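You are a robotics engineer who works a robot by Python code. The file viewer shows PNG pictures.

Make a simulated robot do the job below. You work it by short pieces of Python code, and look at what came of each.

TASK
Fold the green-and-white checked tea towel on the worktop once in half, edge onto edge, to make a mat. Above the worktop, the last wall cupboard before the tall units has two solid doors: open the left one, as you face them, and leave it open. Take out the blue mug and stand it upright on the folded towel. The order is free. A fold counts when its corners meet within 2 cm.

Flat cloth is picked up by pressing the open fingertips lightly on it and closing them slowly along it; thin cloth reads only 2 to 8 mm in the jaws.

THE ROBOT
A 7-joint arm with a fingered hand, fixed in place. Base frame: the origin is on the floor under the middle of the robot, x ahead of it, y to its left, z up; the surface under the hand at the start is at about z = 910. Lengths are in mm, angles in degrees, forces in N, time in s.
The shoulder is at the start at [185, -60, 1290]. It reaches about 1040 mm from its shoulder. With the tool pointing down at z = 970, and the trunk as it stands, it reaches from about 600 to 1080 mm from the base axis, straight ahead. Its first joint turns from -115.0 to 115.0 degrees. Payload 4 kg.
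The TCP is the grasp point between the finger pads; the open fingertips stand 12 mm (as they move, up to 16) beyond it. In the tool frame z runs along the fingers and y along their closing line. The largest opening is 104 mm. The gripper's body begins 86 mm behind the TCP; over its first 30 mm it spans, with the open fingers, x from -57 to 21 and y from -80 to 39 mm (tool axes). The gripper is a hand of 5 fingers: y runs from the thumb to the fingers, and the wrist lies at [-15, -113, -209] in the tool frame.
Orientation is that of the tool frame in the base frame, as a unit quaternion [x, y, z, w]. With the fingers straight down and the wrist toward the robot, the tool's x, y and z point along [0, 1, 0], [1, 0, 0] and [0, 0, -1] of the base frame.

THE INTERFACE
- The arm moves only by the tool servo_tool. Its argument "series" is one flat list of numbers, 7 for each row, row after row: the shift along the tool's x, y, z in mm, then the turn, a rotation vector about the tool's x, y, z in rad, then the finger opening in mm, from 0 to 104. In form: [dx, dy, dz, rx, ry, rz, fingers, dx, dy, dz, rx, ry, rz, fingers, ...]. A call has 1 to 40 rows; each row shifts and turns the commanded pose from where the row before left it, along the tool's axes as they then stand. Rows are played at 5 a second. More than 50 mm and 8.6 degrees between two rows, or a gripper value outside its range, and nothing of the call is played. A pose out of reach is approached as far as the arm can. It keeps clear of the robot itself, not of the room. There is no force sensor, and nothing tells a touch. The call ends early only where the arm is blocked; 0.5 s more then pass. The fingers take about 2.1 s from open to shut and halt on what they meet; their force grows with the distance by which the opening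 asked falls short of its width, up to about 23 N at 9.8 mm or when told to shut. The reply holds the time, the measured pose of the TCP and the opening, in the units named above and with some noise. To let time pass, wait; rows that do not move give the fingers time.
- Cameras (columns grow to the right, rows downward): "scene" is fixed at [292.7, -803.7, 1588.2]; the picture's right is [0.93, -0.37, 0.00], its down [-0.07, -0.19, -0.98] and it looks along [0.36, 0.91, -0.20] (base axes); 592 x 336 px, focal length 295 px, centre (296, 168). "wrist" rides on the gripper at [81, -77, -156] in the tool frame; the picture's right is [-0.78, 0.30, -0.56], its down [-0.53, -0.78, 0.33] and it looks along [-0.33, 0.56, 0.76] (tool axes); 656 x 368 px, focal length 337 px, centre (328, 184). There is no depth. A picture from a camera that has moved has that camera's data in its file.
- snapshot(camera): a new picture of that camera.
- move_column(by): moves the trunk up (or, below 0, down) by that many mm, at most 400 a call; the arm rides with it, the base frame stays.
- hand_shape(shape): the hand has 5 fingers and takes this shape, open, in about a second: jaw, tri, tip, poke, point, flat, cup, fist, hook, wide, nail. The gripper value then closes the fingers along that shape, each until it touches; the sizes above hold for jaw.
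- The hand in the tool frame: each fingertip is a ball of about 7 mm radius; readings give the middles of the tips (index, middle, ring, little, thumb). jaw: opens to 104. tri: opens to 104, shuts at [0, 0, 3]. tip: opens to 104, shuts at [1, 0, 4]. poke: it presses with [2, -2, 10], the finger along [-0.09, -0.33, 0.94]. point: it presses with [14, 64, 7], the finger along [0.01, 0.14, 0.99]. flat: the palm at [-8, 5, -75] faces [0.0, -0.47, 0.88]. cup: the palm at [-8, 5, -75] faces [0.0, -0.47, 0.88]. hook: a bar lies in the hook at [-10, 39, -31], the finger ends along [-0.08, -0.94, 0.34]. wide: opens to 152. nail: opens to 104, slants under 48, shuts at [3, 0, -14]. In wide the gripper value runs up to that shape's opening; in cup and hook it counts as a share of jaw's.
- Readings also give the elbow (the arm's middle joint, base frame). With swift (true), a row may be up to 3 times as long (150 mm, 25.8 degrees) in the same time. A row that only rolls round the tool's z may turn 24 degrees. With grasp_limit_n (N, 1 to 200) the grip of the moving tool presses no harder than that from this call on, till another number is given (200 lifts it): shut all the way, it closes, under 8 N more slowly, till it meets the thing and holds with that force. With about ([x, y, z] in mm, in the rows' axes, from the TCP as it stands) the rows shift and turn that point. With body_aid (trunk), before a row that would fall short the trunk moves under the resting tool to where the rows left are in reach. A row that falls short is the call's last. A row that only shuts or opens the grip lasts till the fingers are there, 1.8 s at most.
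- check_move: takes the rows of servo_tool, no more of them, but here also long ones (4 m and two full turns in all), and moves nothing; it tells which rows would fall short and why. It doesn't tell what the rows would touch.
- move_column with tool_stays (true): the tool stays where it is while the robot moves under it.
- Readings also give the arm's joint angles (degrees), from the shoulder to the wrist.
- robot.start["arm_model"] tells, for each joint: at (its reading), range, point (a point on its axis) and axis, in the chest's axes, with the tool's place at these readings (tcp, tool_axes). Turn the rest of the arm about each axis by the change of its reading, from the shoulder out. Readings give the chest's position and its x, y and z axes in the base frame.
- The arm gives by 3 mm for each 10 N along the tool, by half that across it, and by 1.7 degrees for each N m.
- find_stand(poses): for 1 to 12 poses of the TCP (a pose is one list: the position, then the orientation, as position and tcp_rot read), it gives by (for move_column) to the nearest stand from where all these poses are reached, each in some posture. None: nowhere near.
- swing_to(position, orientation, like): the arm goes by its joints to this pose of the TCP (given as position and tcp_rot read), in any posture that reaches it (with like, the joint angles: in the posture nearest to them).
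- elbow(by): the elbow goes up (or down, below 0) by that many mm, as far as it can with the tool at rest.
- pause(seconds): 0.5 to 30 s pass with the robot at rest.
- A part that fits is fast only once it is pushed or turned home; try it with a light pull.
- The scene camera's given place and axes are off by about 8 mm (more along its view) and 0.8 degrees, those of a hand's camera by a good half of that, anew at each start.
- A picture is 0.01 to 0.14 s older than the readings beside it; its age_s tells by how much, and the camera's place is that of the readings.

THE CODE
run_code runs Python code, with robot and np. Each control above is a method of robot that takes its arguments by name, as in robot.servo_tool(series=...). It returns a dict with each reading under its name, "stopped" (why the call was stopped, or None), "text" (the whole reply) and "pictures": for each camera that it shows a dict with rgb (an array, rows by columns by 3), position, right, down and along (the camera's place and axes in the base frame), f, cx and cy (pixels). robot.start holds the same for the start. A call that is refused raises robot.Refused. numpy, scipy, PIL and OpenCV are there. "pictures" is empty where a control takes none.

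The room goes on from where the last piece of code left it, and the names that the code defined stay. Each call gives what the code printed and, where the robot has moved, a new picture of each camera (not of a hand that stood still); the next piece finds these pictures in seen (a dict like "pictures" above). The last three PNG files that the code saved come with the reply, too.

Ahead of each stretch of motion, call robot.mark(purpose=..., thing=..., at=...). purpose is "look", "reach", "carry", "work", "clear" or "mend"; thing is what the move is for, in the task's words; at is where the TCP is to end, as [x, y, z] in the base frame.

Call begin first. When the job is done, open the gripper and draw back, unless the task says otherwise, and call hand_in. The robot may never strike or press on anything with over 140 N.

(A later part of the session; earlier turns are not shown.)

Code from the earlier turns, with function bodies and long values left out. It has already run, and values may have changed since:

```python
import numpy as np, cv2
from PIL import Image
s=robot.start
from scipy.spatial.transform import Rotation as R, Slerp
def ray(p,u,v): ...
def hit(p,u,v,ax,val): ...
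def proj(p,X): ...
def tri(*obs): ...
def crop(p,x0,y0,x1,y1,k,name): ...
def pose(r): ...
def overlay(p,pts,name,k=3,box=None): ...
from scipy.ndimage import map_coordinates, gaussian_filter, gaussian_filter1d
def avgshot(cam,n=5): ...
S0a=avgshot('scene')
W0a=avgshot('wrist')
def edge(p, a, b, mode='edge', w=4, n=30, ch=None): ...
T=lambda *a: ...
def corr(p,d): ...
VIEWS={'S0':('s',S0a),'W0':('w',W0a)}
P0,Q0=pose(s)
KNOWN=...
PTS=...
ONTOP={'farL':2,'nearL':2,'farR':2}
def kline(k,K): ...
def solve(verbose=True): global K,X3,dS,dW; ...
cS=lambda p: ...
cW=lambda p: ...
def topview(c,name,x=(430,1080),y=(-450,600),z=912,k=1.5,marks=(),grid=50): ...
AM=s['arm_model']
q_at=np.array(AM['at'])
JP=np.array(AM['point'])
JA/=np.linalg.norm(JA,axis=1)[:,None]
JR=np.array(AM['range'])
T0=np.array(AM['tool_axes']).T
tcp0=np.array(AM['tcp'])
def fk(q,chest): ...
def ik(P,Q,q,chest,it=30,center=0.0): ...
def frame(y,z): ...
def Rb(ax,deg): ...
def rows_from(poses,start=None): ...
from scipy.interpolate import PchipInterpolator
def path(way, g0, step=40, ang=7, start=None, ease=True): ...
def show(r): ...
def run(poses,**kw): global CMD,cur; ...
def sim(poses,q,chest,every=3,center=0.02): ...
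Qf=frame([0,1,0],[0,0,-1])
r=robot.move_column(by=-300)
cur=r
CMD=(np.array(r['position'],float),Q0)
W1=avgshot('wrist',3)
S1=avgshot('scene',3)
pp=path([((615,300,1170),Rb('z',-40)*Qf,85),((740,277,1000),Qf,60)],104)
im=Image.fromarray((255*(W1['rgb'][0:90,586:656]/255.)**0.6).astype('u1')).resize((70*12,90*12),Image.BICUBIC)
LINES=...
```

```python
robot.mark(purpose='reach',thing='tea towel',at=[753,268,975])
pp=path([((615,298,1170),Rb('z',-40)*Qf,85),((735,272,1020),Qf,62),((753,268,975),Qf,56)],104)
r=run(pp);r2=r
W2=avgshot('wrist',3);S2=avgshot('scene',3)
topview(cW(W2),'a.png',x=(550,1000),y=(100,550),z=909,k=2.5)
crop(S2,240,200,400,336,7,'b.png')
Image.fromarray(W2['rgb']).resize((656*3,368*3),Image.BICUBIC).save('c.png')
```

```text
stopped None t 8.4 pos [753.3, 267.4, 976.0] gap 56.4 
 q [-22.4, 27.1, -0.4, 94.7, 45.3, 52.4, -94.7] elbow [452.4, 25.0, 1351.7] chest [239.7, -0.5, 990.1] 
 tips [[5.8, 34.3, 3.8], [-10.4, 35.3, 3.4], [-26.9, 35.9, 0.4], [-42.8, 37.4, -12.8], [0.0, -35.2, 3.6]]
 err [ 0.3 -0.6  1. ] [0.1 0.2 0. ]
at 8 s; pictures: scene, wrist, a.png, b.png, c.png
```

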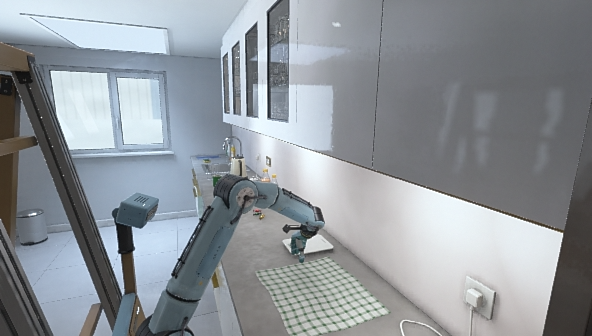

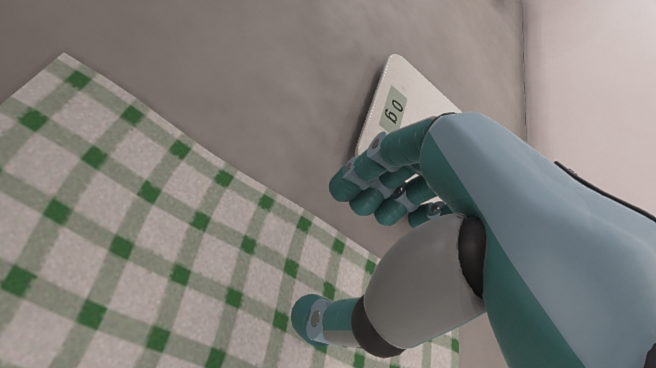

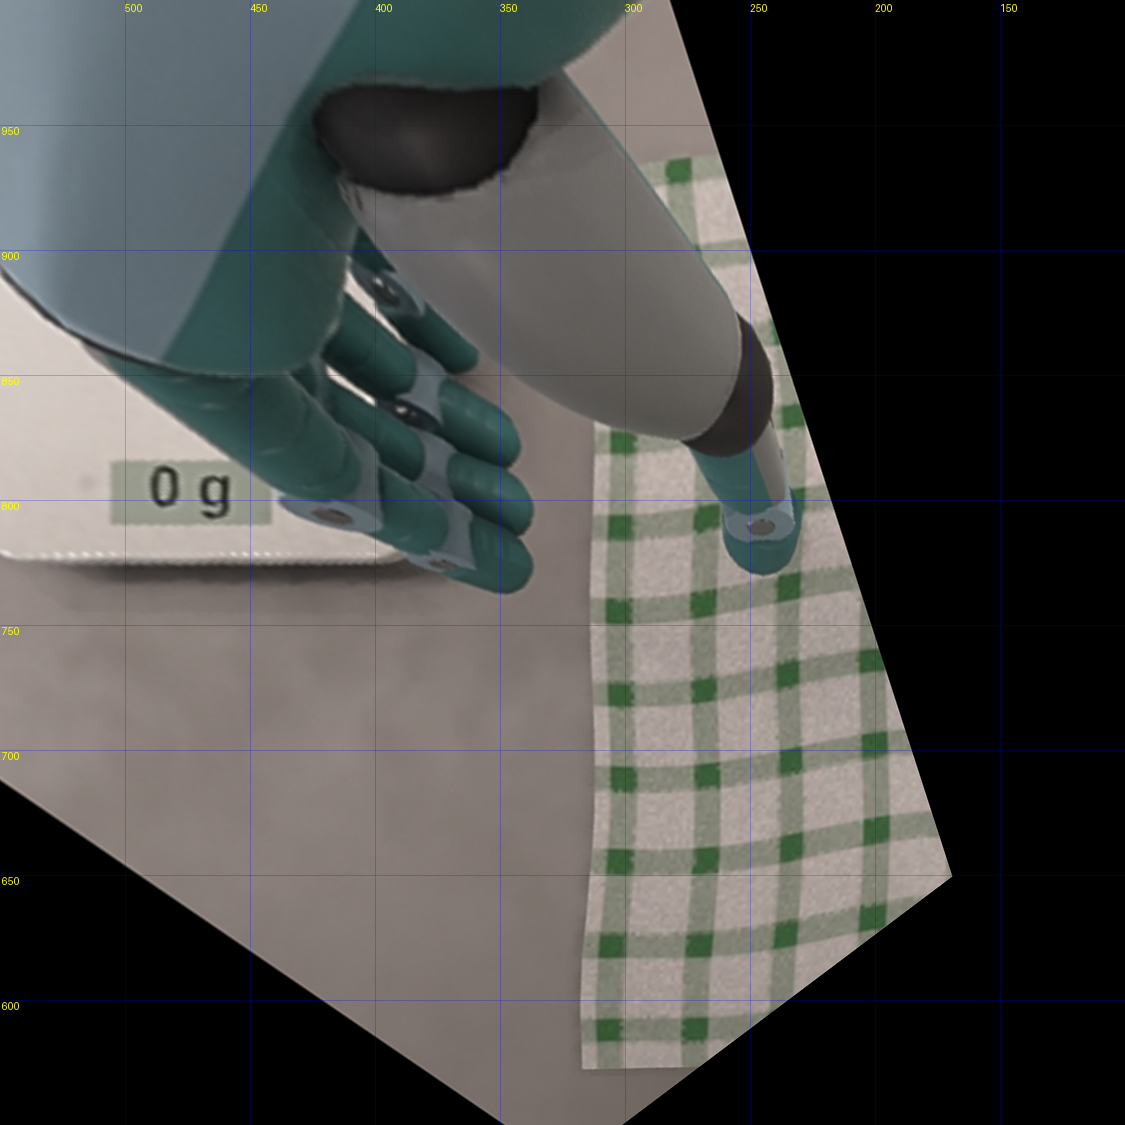

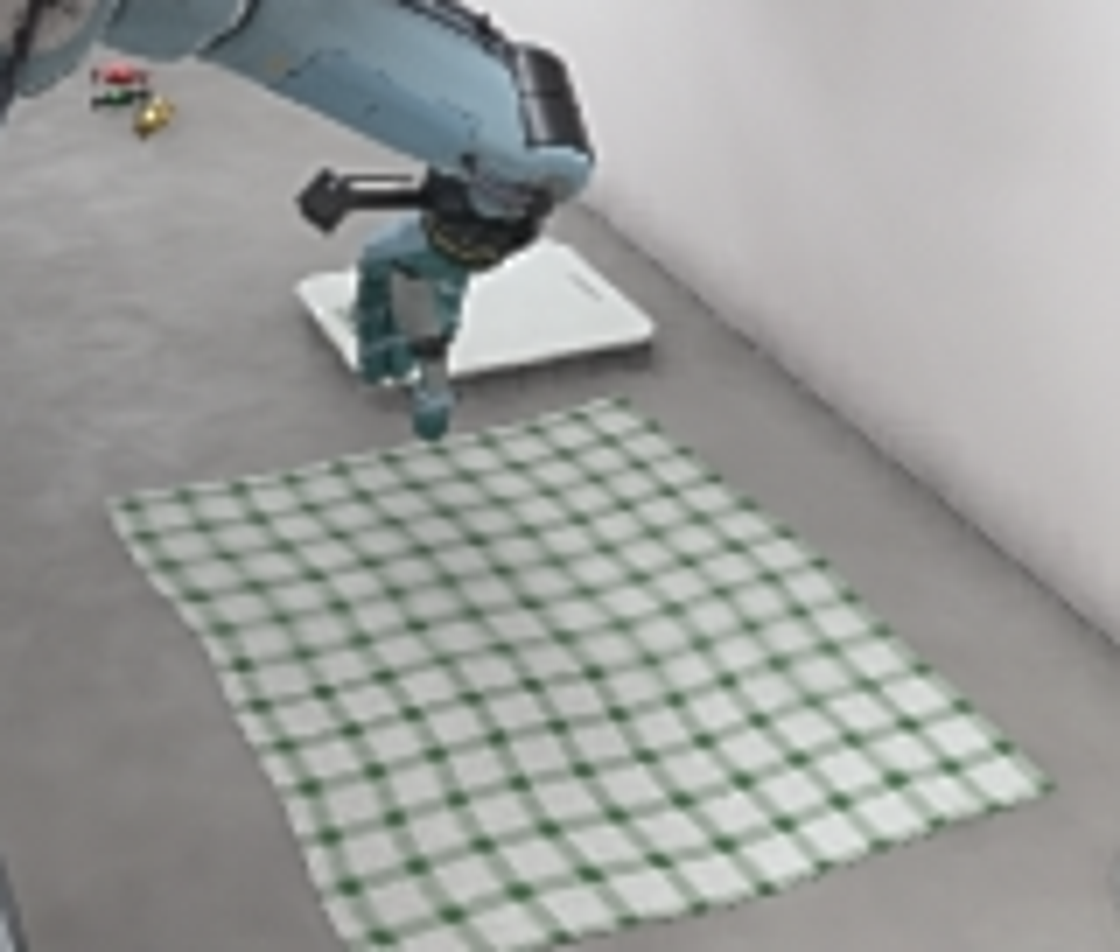

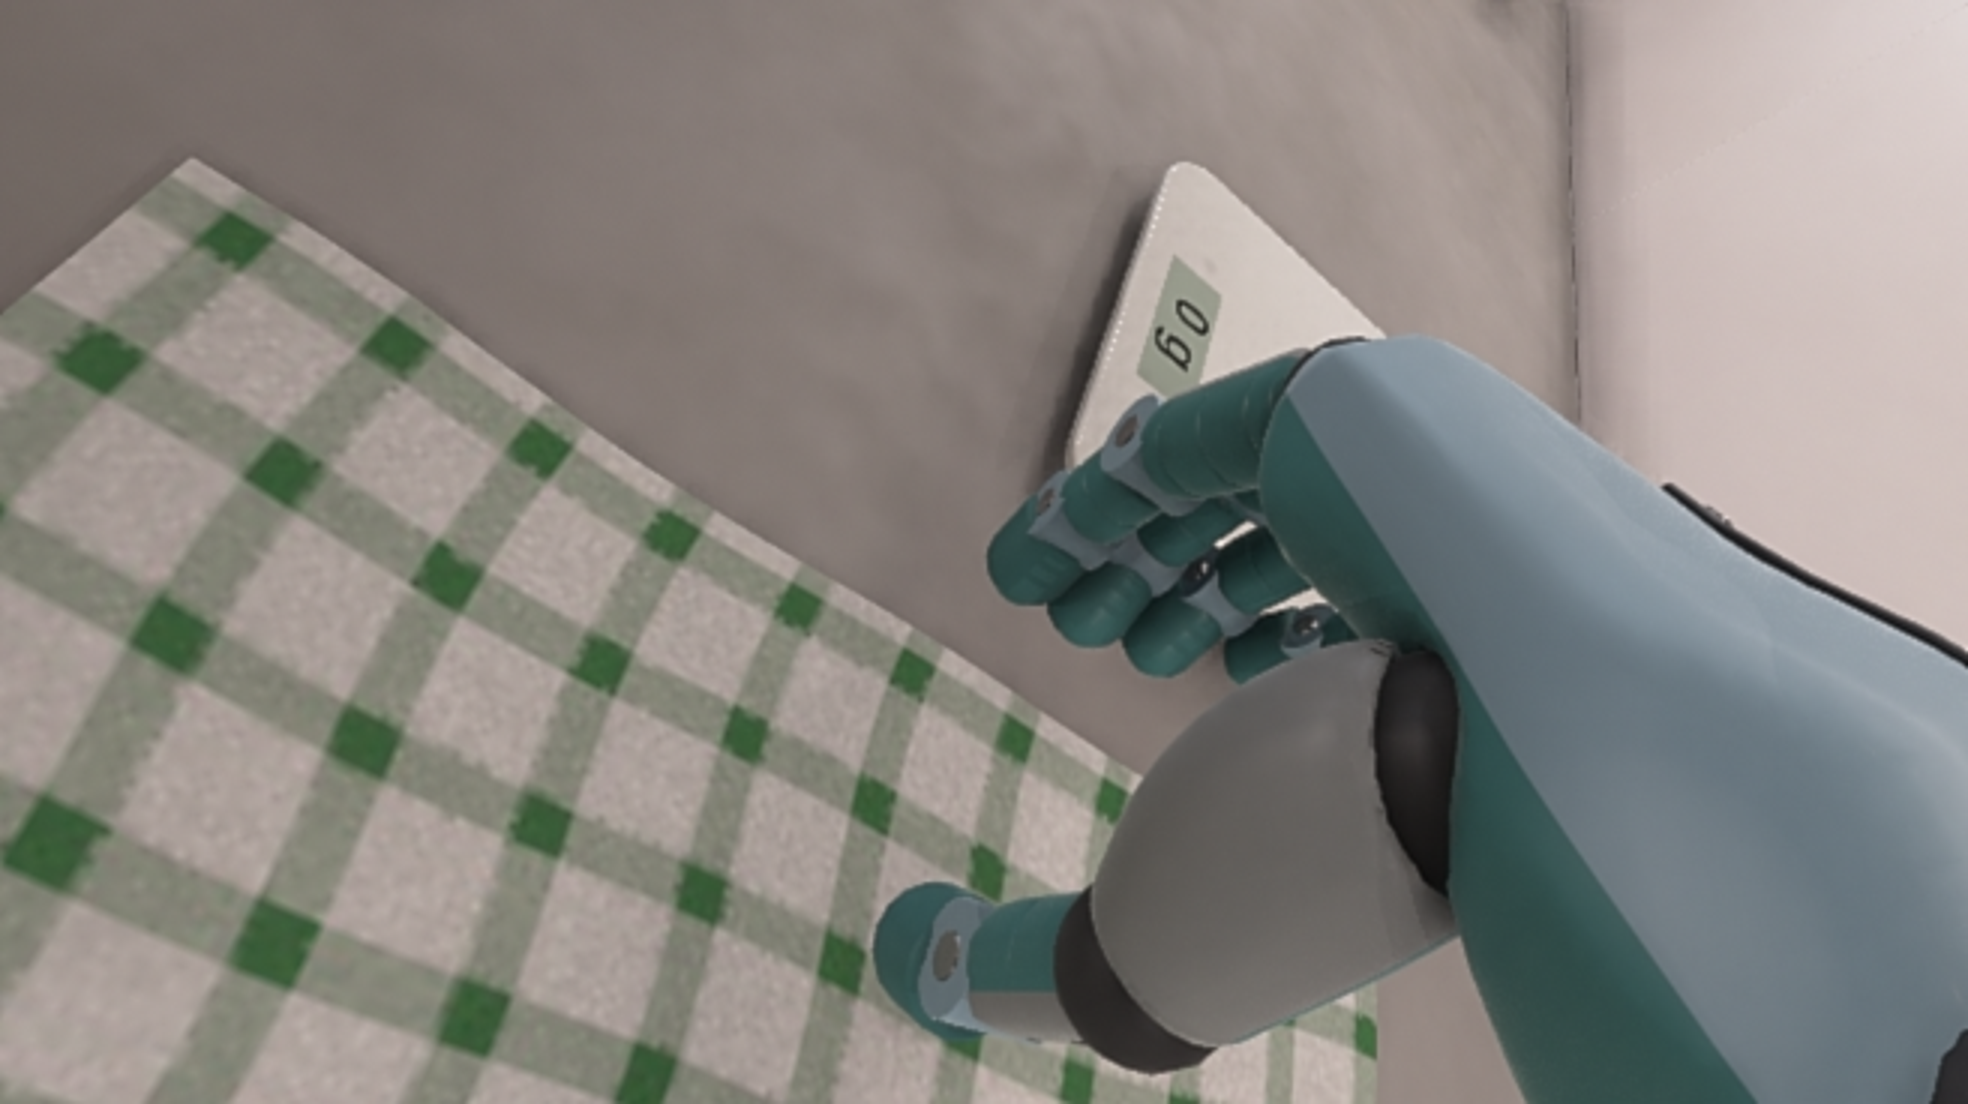

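```python
from scipy.ndimage import maximum_filter
def rect(c,x,y,z,k):
    ys=np.arange(y[1],y[0],-1/k);xs=np.arange(x[1],x[0],-1/k)
    Y,X=np.meshgrid(ys,xs);D=np.stack([X,Y,np.full_like(X,z)],-1)-c['position']
    zz=D@c['along'];u=c['cx']+c['f']*(D@c['right'])/zz-.5;v=c['cy']+c['f']*(D@c['down'])/zz-.5
    return cv2.remap(c['rgb'],u.astype('f4'),v.astype('f4'),cv2.INTER_CUBIC,borderValue=(255,0,255)),X,Y
def dots(c,z=909):
    im,X,Y=rect(c,(560,960),(-130,340),z,2);f=im.astype(float)
    g=gaussian_filter(-f[...,0]-f[...,2],5);g=g-gaussian_filter(g,24)
    gr=gaussian_filter(f[...,1]-np.maximum(f[...,0],f[...,2]),4)
    bad=maximum_filter(((f[...,2]>f[...,0]+14)|(f[...,1]<5)).astype('u1'),31)
    m=(g==maximum_filter(g,31))&(g>25)&(gr>10)&(bad==0)
    return np.c_[X[m],Y[m],np.full(m.sum(),z)]
DD={'W0':cW(W0a),'W1':cW(W1),'W2':cW(W2),'S0':cS(S0a)};D={k:dots(c) for k,c in DD.items()};print({k:len(v) for k,v in D.items()})
VIEWS['W2']=('w',W2)
n=0
for X in D['W0']:
    ob=[]
    for k in DD:
        d=np.linalg.norm(D[k]-X,axis=1)
        if d.min()<8: ob.append((k,*proj(DD[k],D[k][d.argmin()])))
    if (any(o[0]=='W2' for o in ob) and len(ob)>=3 and n%2==0) or (len(ob)>=3 and n%9==0): PTS[f'd{n}']=ob;ONTOP[f'd{n}']=2
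    n+=1
PTS['nearL'].append(('W2',192/3,156/3))
LINES.append(('W2','back',edge(W2,(522.5,5),(526,135),'dark',w=2)))
P2,Q2=pose(r2);f2=np.array(r2['fingertips'])
KNOWN+=[('W2',P2+Q2.apply(f2[0]),(1026/3,566/3),2),('W2',P2+Q2.apply(f2[1]),(1086/3,610/3),2),('W2',P2+Q2.apply(f2[2]),(1160/3,640/3),2),('S2',P2+Q2.apply(f2[4]),(240+430/7,200+422/7),.6)]
VIEWS['S2']=('s',S2)
print(len(PTS));solve(False)
```

```text
{'W0': 130, 'W1': 107, 'W2': 21, 'S0': 137}
rms 0.25 n 26 sag -0.34
25
cost 20.704520573124476 dS [10.44, -9.43, 4.95, 0.01, 0.62, -0.6] dW [-4.18, -0.37, 7.58, -0.64, -0.48, -0.12]
sd [6.39, 2.7, 2.82, 0.13, 0.3, 0.12, 0.7, 0.92, 1.21, 0.16, 0.11, 0.23]
{'yaw': (-0.0, 0.3), 'xf': (456.5, 2.1), 'xb': (1054.2, 2.5), 'xd': (750.4, 2.3), 'zb': (1448.2, 1.8), 'yL': (298.5, 3.4), 'yM': (-205.4, 4.6), 'zt': (908.6, 1.2), 'ygR': (387.5, 3.5), 'ygL': (702.4, 10.1), 'zg': (1531.2, 1.5), 'xt': (760.8, 226.8), 'yt': (-600.0, 100.0)}
{'farL': array([930.4, 320.7, 909.8]), 'nearL': array([574.4, 314.2, 912.5]), 'farR': array([947.6, -99.5, 911.5]), 'btn': array([792.9, 395.1, 928.6]), 'd10': array([932.2, 276.5, 910.3]), 'd18': array([906.9,  36.2, 910.5]), 'd27': array([876.5, 135.7, 910.3]), 'd36': array([845. ,  97.7, 910.4]), 'd45': array([834.1, 231.2, 910.3]), 'd54': array([804.8, 162.6, 910.3]), 'd63': array([773.5,  27.2, 910.8]), 'd70': array([758.6, 267.3, 910.6]), 'd72': array([742.4,  64.6, 910.7]), 'd81': array([731.2, 233.4, 910.6]), 'd82': array([724.7, 266.8, 910.5]), 'd90': array([703.4, 198.1, 910.2]), 'd94': array([690.8, 265.4, 910.2]), 'd99': array([671.8, 164.7, 910.9]), 'd106': array([656.9, 265.7, 910.5]), 'd108': array([640.1,  63.9, 910.8]), 'd116': array([627.2, 233.6, 910.9]), 'd117': array([623.1, 268.4, 910.9]), 'd118': array([622.5, 302.7, 911. ]),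 'd126': array([599.9, 201.7, 910.8]), 'd128': array([589.7, 304.1, 911.1])}
at 8 s; pictures: none, as the robot has not moved
```

```python
robot.mark(purpose='reach',thing='tea towel',at=[751,274,920])
r=run([((752,272,955),Qf,48),((751,274.5,938),Qf,44),((751,274.5,928),Qf,44),((751,274.5,923),Qf,44),((751,274.5,919.5),Qf,44)])
W3=avgshot('wrist',2)
Image.fromarray(W3['rgb']).resize((656*2,368*2),Image.BICUBIC).save('c.png')
```

```text
stopped None t 10.0 pos [751.0, 274.8, 922.7] gap 43.1 
 q [-22.6, 30.5, 0.2, 97.9, 49.2, 47.3, -100.4] elbow [469.2, 35.4, 1334.5] chest [239.7, -0.5, 989.3] 
 tips [[5.9, 28.0, 4.3], [-11.1, 28.8, 4.1], [-26.4, 29.7, -0.4], [-43.2, 32.4, -11.4], [0.0, -27.4, 2.9]]
 err [0.  0.3 3.2] [ 0.2  0.1 -0.1]
at 10 s; pictures: scene, wrist, c.png
```

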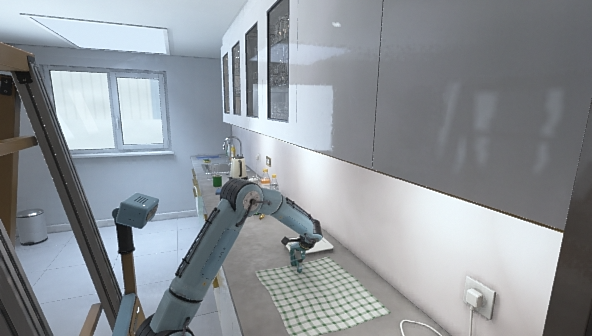

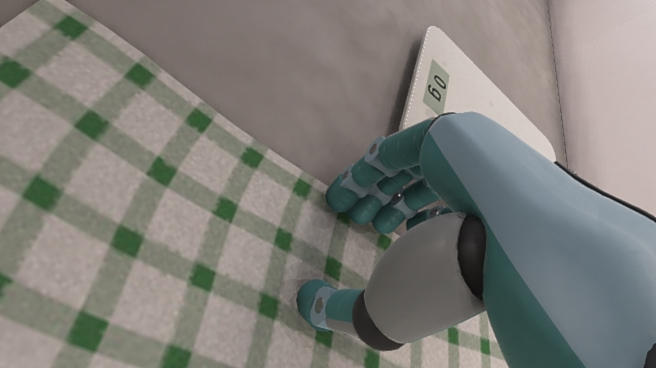

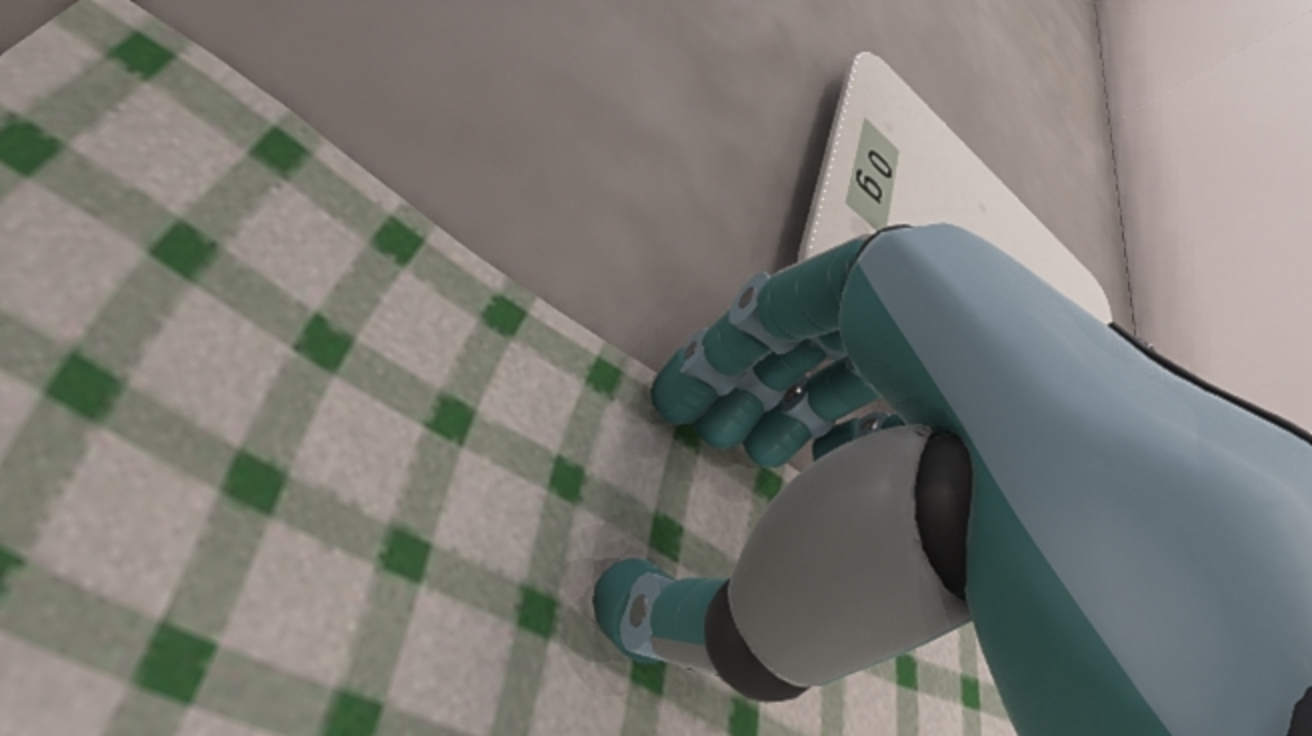

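```python
robot.mark(purpose='reach',thing='tea towel',at=[751,256,920])
gs=[40,36,32,28,24,20,16,12,8,4,0,0,0]
r=run([((751,274.5-(44-max(g,6))/2,919.3),Qf,g) for g in gs])
W4=avgshot('wrist',2);S4=avgshot('scene',2)
Image.fromarray(W4['rgb']).resize((656*2,368*2),Image.BICUBIC).save('c.png');crop(S4,240,200,400,336,7,'b.png')
```

```text
stopped None t 13.4 pos [750.5, 255.8, 922.3] gap 2.6 
 q [-20.7, 29.7, 0.4, 99.4, 49.5, 47.8, -102.3] elbow [469.5, 28.4, 1337.3] chest [239.7, -0.6, 989.3] 
 tips [[6.4, 7.7, 4.0], [-9.5, 6.3, 1.2], [-26.5, 4.5, -0.1], [-43.0, 6.2, -12.4], [-0.4, 2.0, -0.7]]
 err [-0.5  0.3  3. ] [ 0.2  0.2 -0.1]
at 14 s; pictures: scene, wrist, c.png, b.png
```

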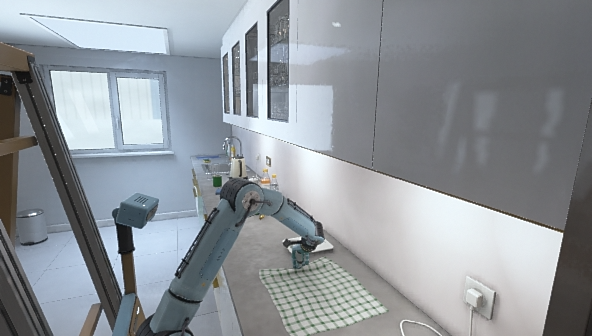

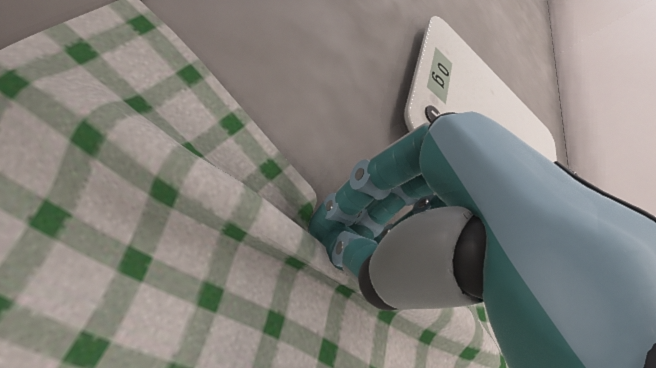

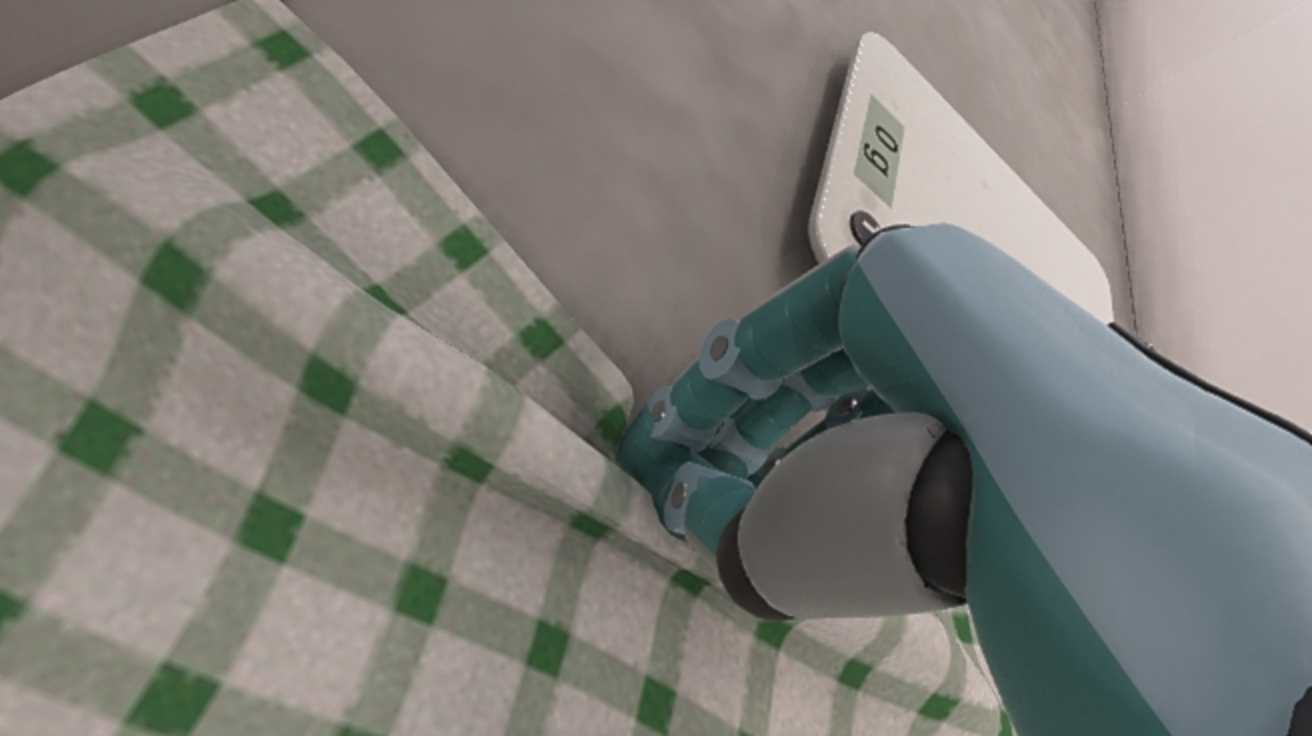

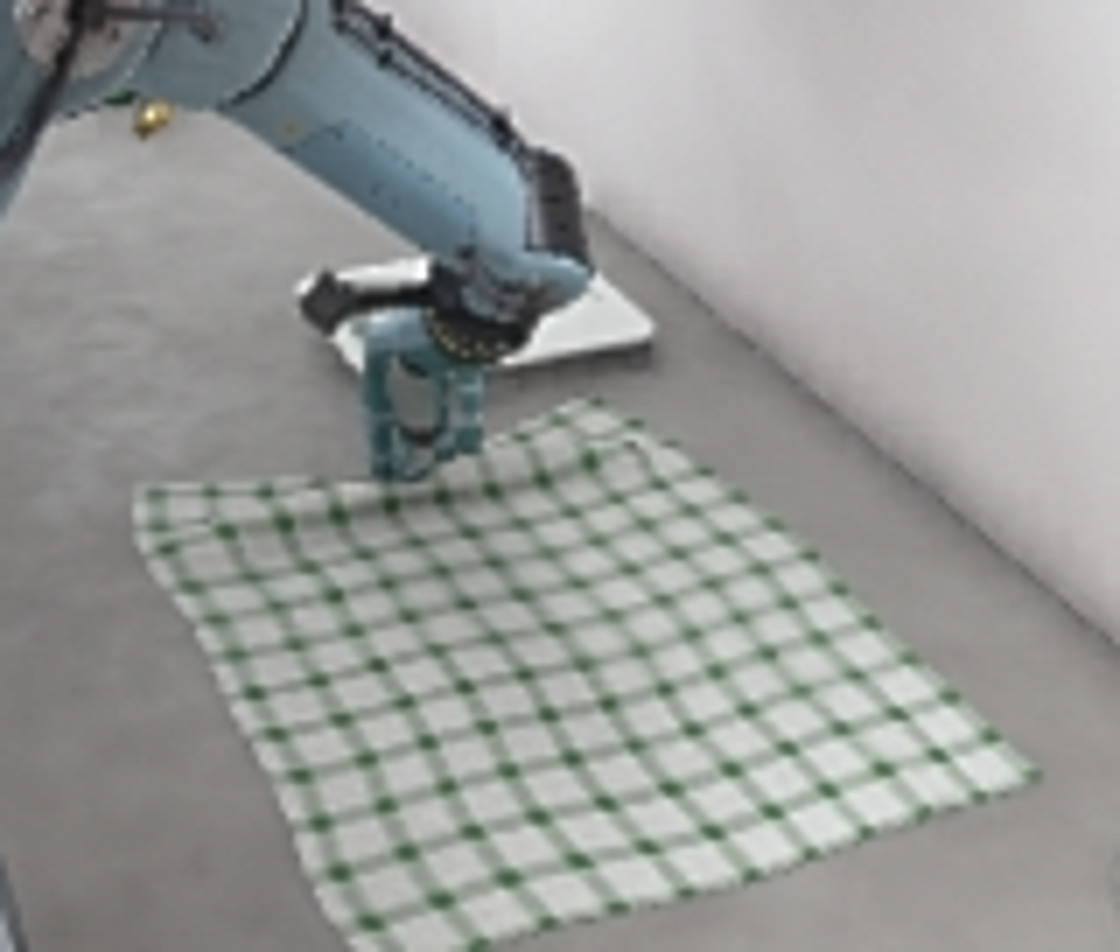

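```python
crop(W4,270,170,400,300,8,'a.png')
robot.mark(purpose='work',thing='tea towel',at=[752,245,985])
r=run([((751,256,927),Qf,0),((751,256,940),Qf,0),((751,254,957),Qf,0),((751.5,250,973),Qf,0),((752,245,985),Qf,0)])
W5=avgshot('wrist',2);S5=avgshot('scene',2)
Image.fromarray(W5['rgb']).resize((656*2,368*2),Image.BICUBIC).save('c.png');crop(S5,240,200,400,336,7,'b.png')
```

```text
stopped None t 15.4 pos [752.4, 246.4, 986.7] gap 0.4 
 q [-20.6, 25.2, -0.8, 95.9, 44.9, 54.2, -95.7] elbow [444.8, 15.6, 1356.5] chest [239.8, -0.6, 989.2] 
 tips [[9.3, 3.9, 2.3], [-10.2, 6.0, 3.9], [-26.3, 2.7, 0.6], [-43.0, 6.2, -12.4], [-1.0, 5.4, -1.9]]
 err [0.4 1.4 1.7] [0.1 0.1 0. ]
at 15 s; pictures: scene, wrist, a.png, c.png, b.png
```

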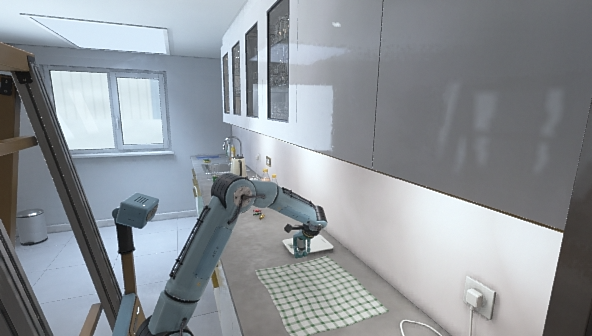

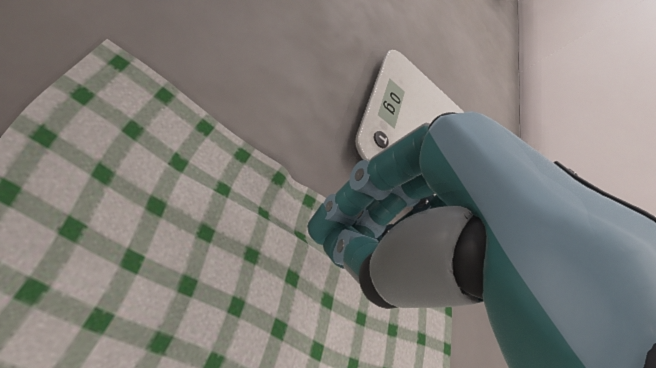

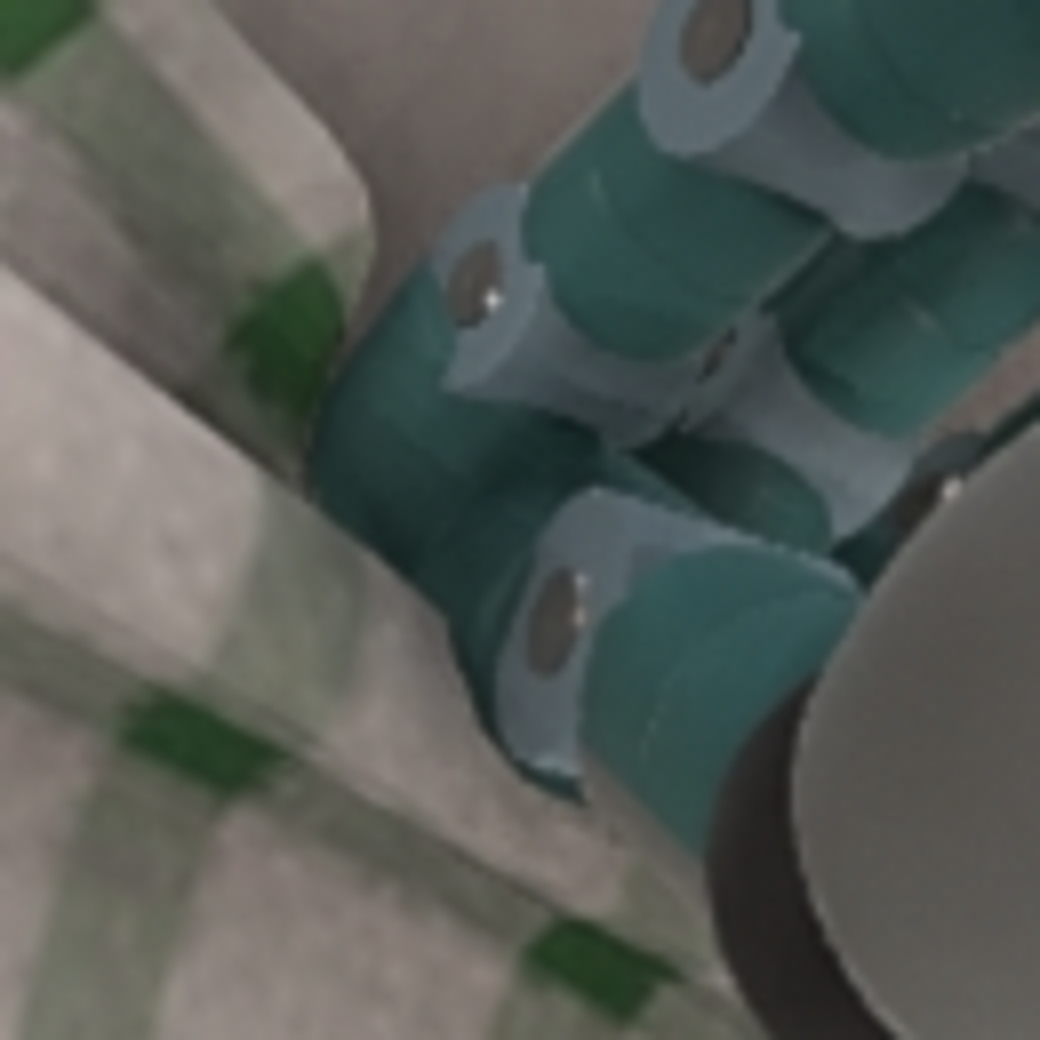

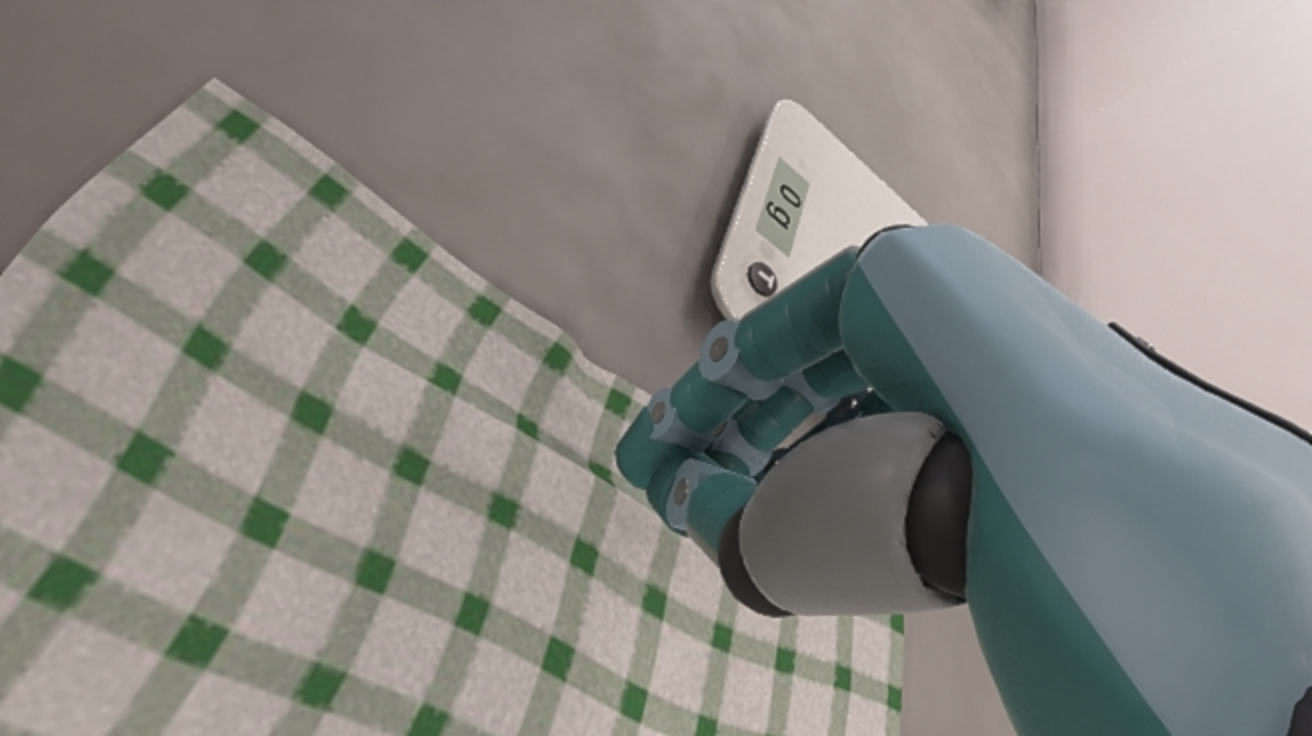

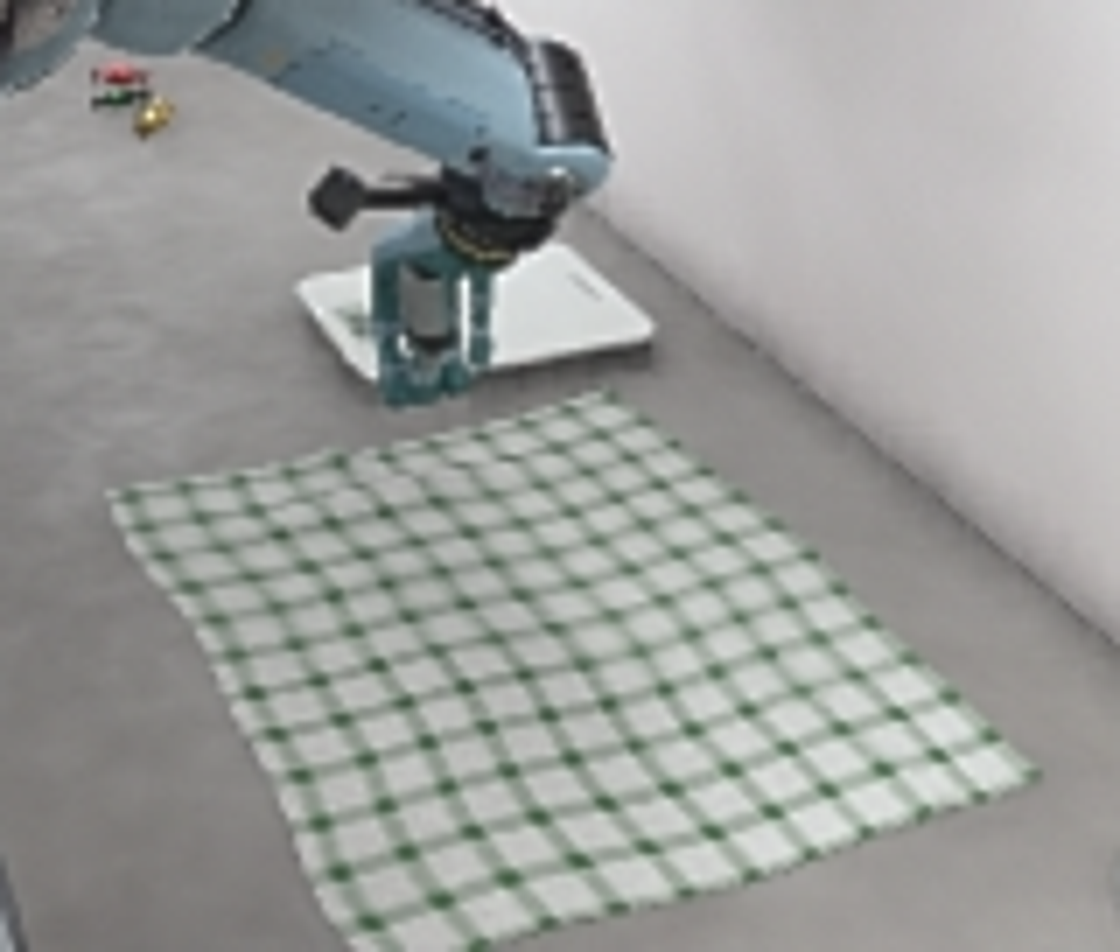

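```python
topview(cW(W5),'a.png',x=(550,1000),y=(100,550),z=911,k=2.5)
topview(cS(S5),'b.png',x=(550,1000),y=(-150,400),z=911,k=2.5)
crop(W5,230,140,350,260,9,'c.png')
```

```text
at 15 s; pictures: a.png, b.png, c.png
```

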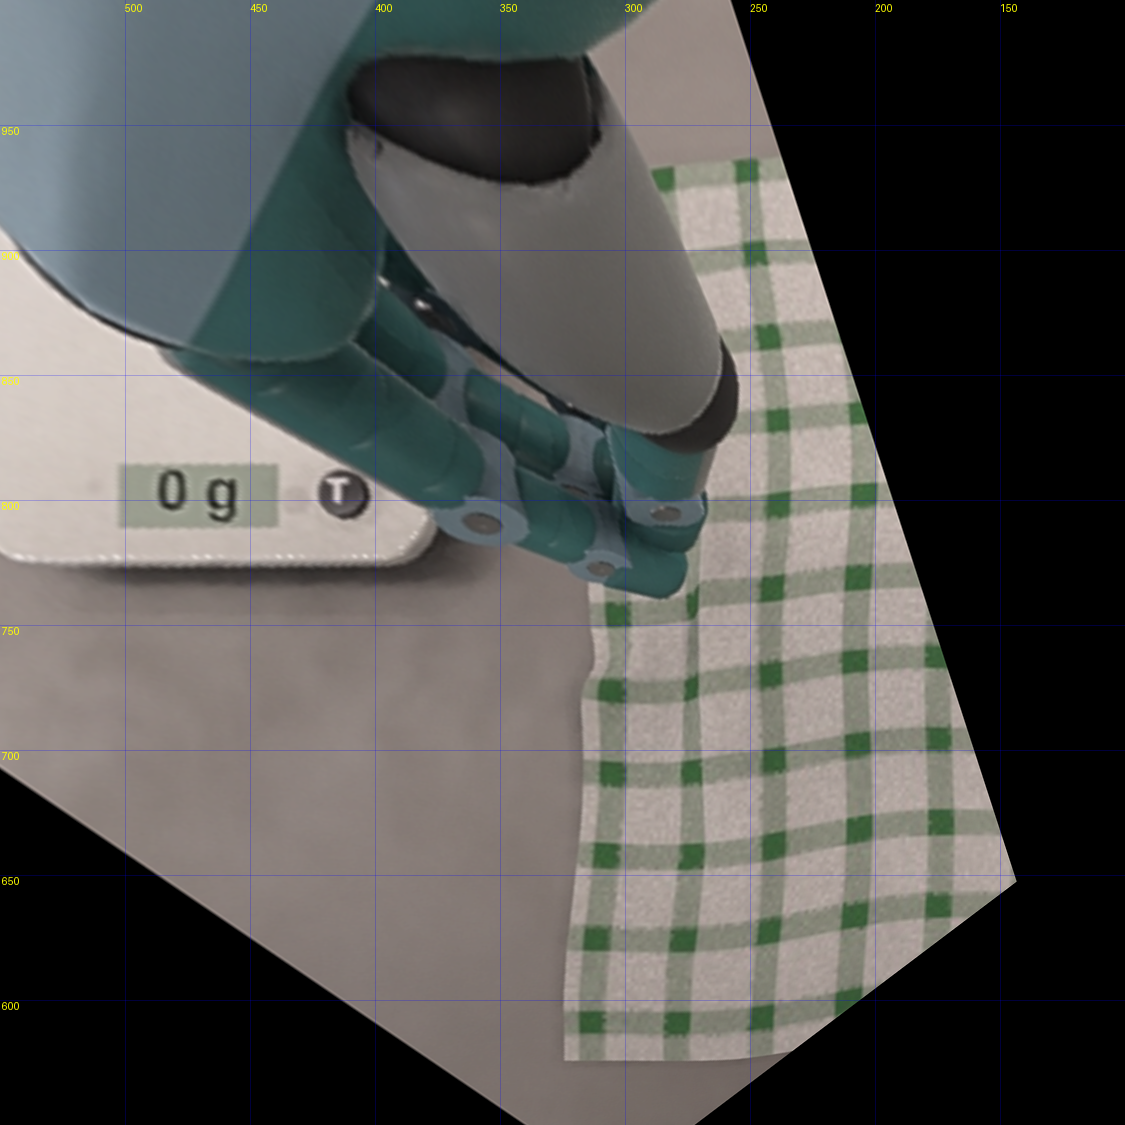

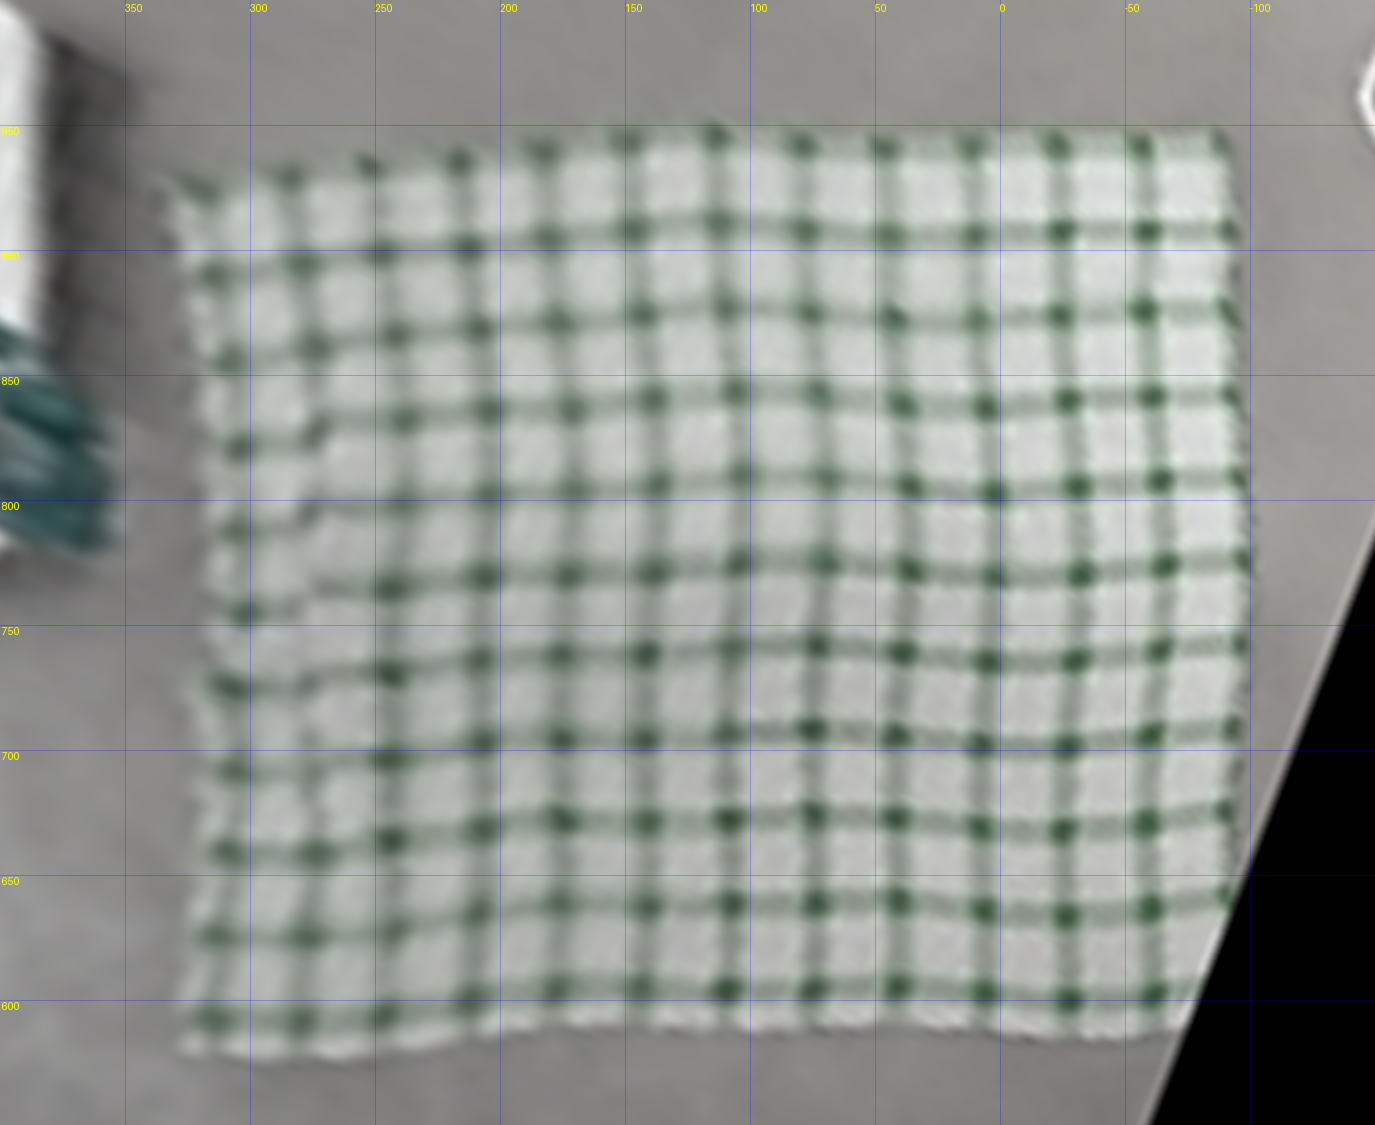

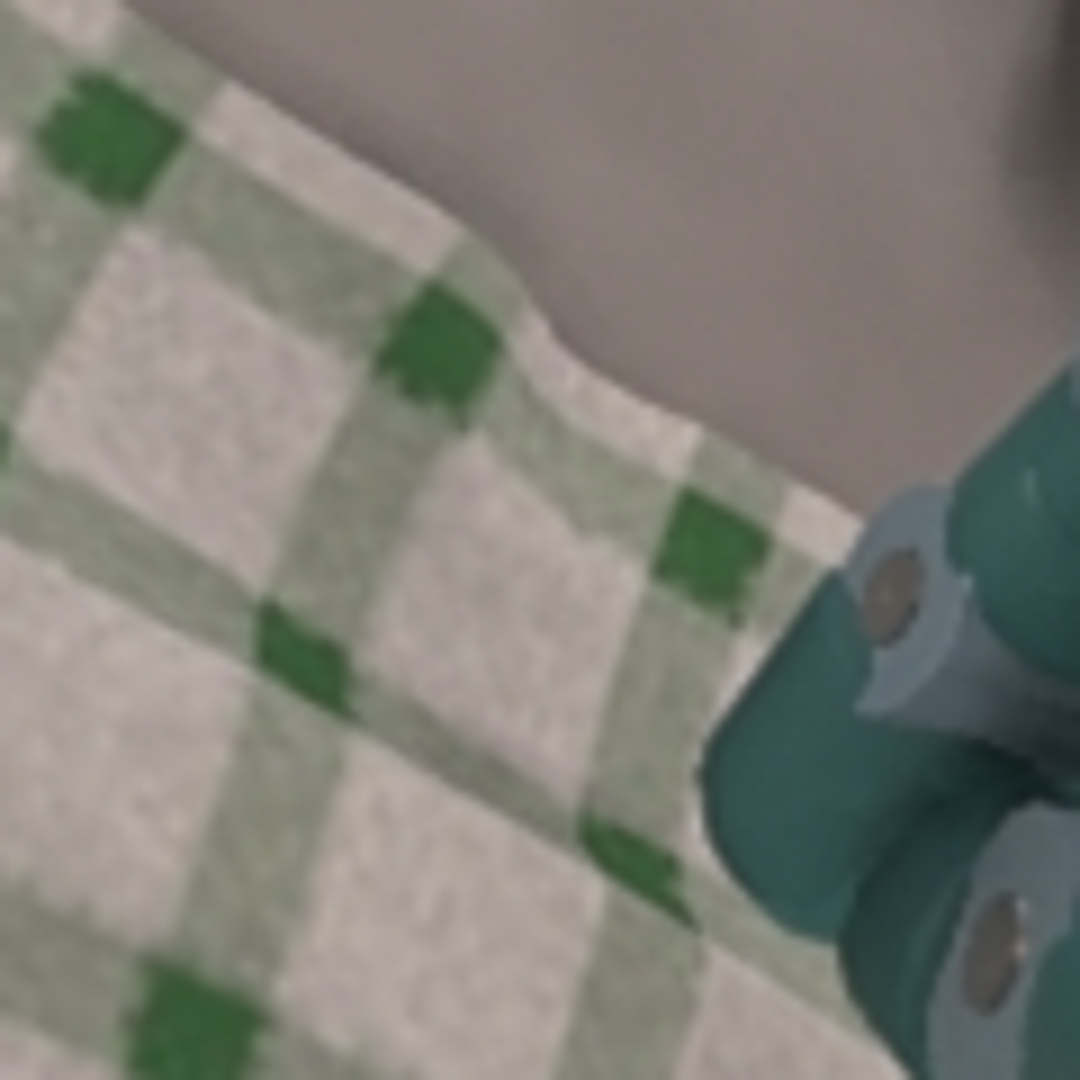

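```python
robot.mark(purpose='mend',thing='tea towel',at=[751,272,919])
Qt=Rb('x',2.5)*Qf
r=run([((752,252,978),Qf,14),((751,262,966),Qt,26),((751,269,953),Qt,38),((751,272,941),Qt,48),((751,272,931),Qt,52),((751,272,924),Qt,52),((751,272,920),Qt,52),((751,272,918),Qt,52)])
W6=avgshot('wrist',1)
r=run([((751,272-(52-g)/4,918),Rb('x',2.5+(52-g)/16)*Qf,g) for g in (48,44,40,36,32)])
W7=avgshot('wrist',2)
crop(W6,200,120,460,368,4,'a.png');crop(W7,200,120,460,368,4,'b.png')
```

```text
stopped None t 17.5 pos [749.6, 273.9, 922.4] gap 50.1 
 q [-20.7, 30.4, 1.7, 99.0, 51.7, 46.9, -103.4] elbow [473.5, 28.5, 1334.8] chest [239.3, 0.4, 990.5] 
 tips [[6.4, 32.4, 4.1], [-11.0, 32.7, 4.1], [-27.3, 32.5, 0.2], [-41.4, 36.1, -11.8], [0.1, -32.8, 2.1]]
 err [-1.4  1.9  4.4] [-0.3 -0.1 -0. ]
stopped None t 19.1 pos [750.0, 268.6, 920.9] gap 24.2 
 q [-18.9, 30.3, 2.8, 100.1, 53.9, 46.9, -106.2] elbow [474.6, 22.6, 1336.7] chest [239.3, 0.4, 990.5] 
 tips [[6.1, 19.1, 4.3], [-11.2, 20.3, 4.0], [-26.8, 15.7, -0.2], [-42.8, 18.5, -12.4], [0.5, -11.6, 1.0]]
 err [-1.   1.6  2.9] [0.1 0.  0. ]
at 19 s; pictures: scene, wrist, a.png, b.png
```

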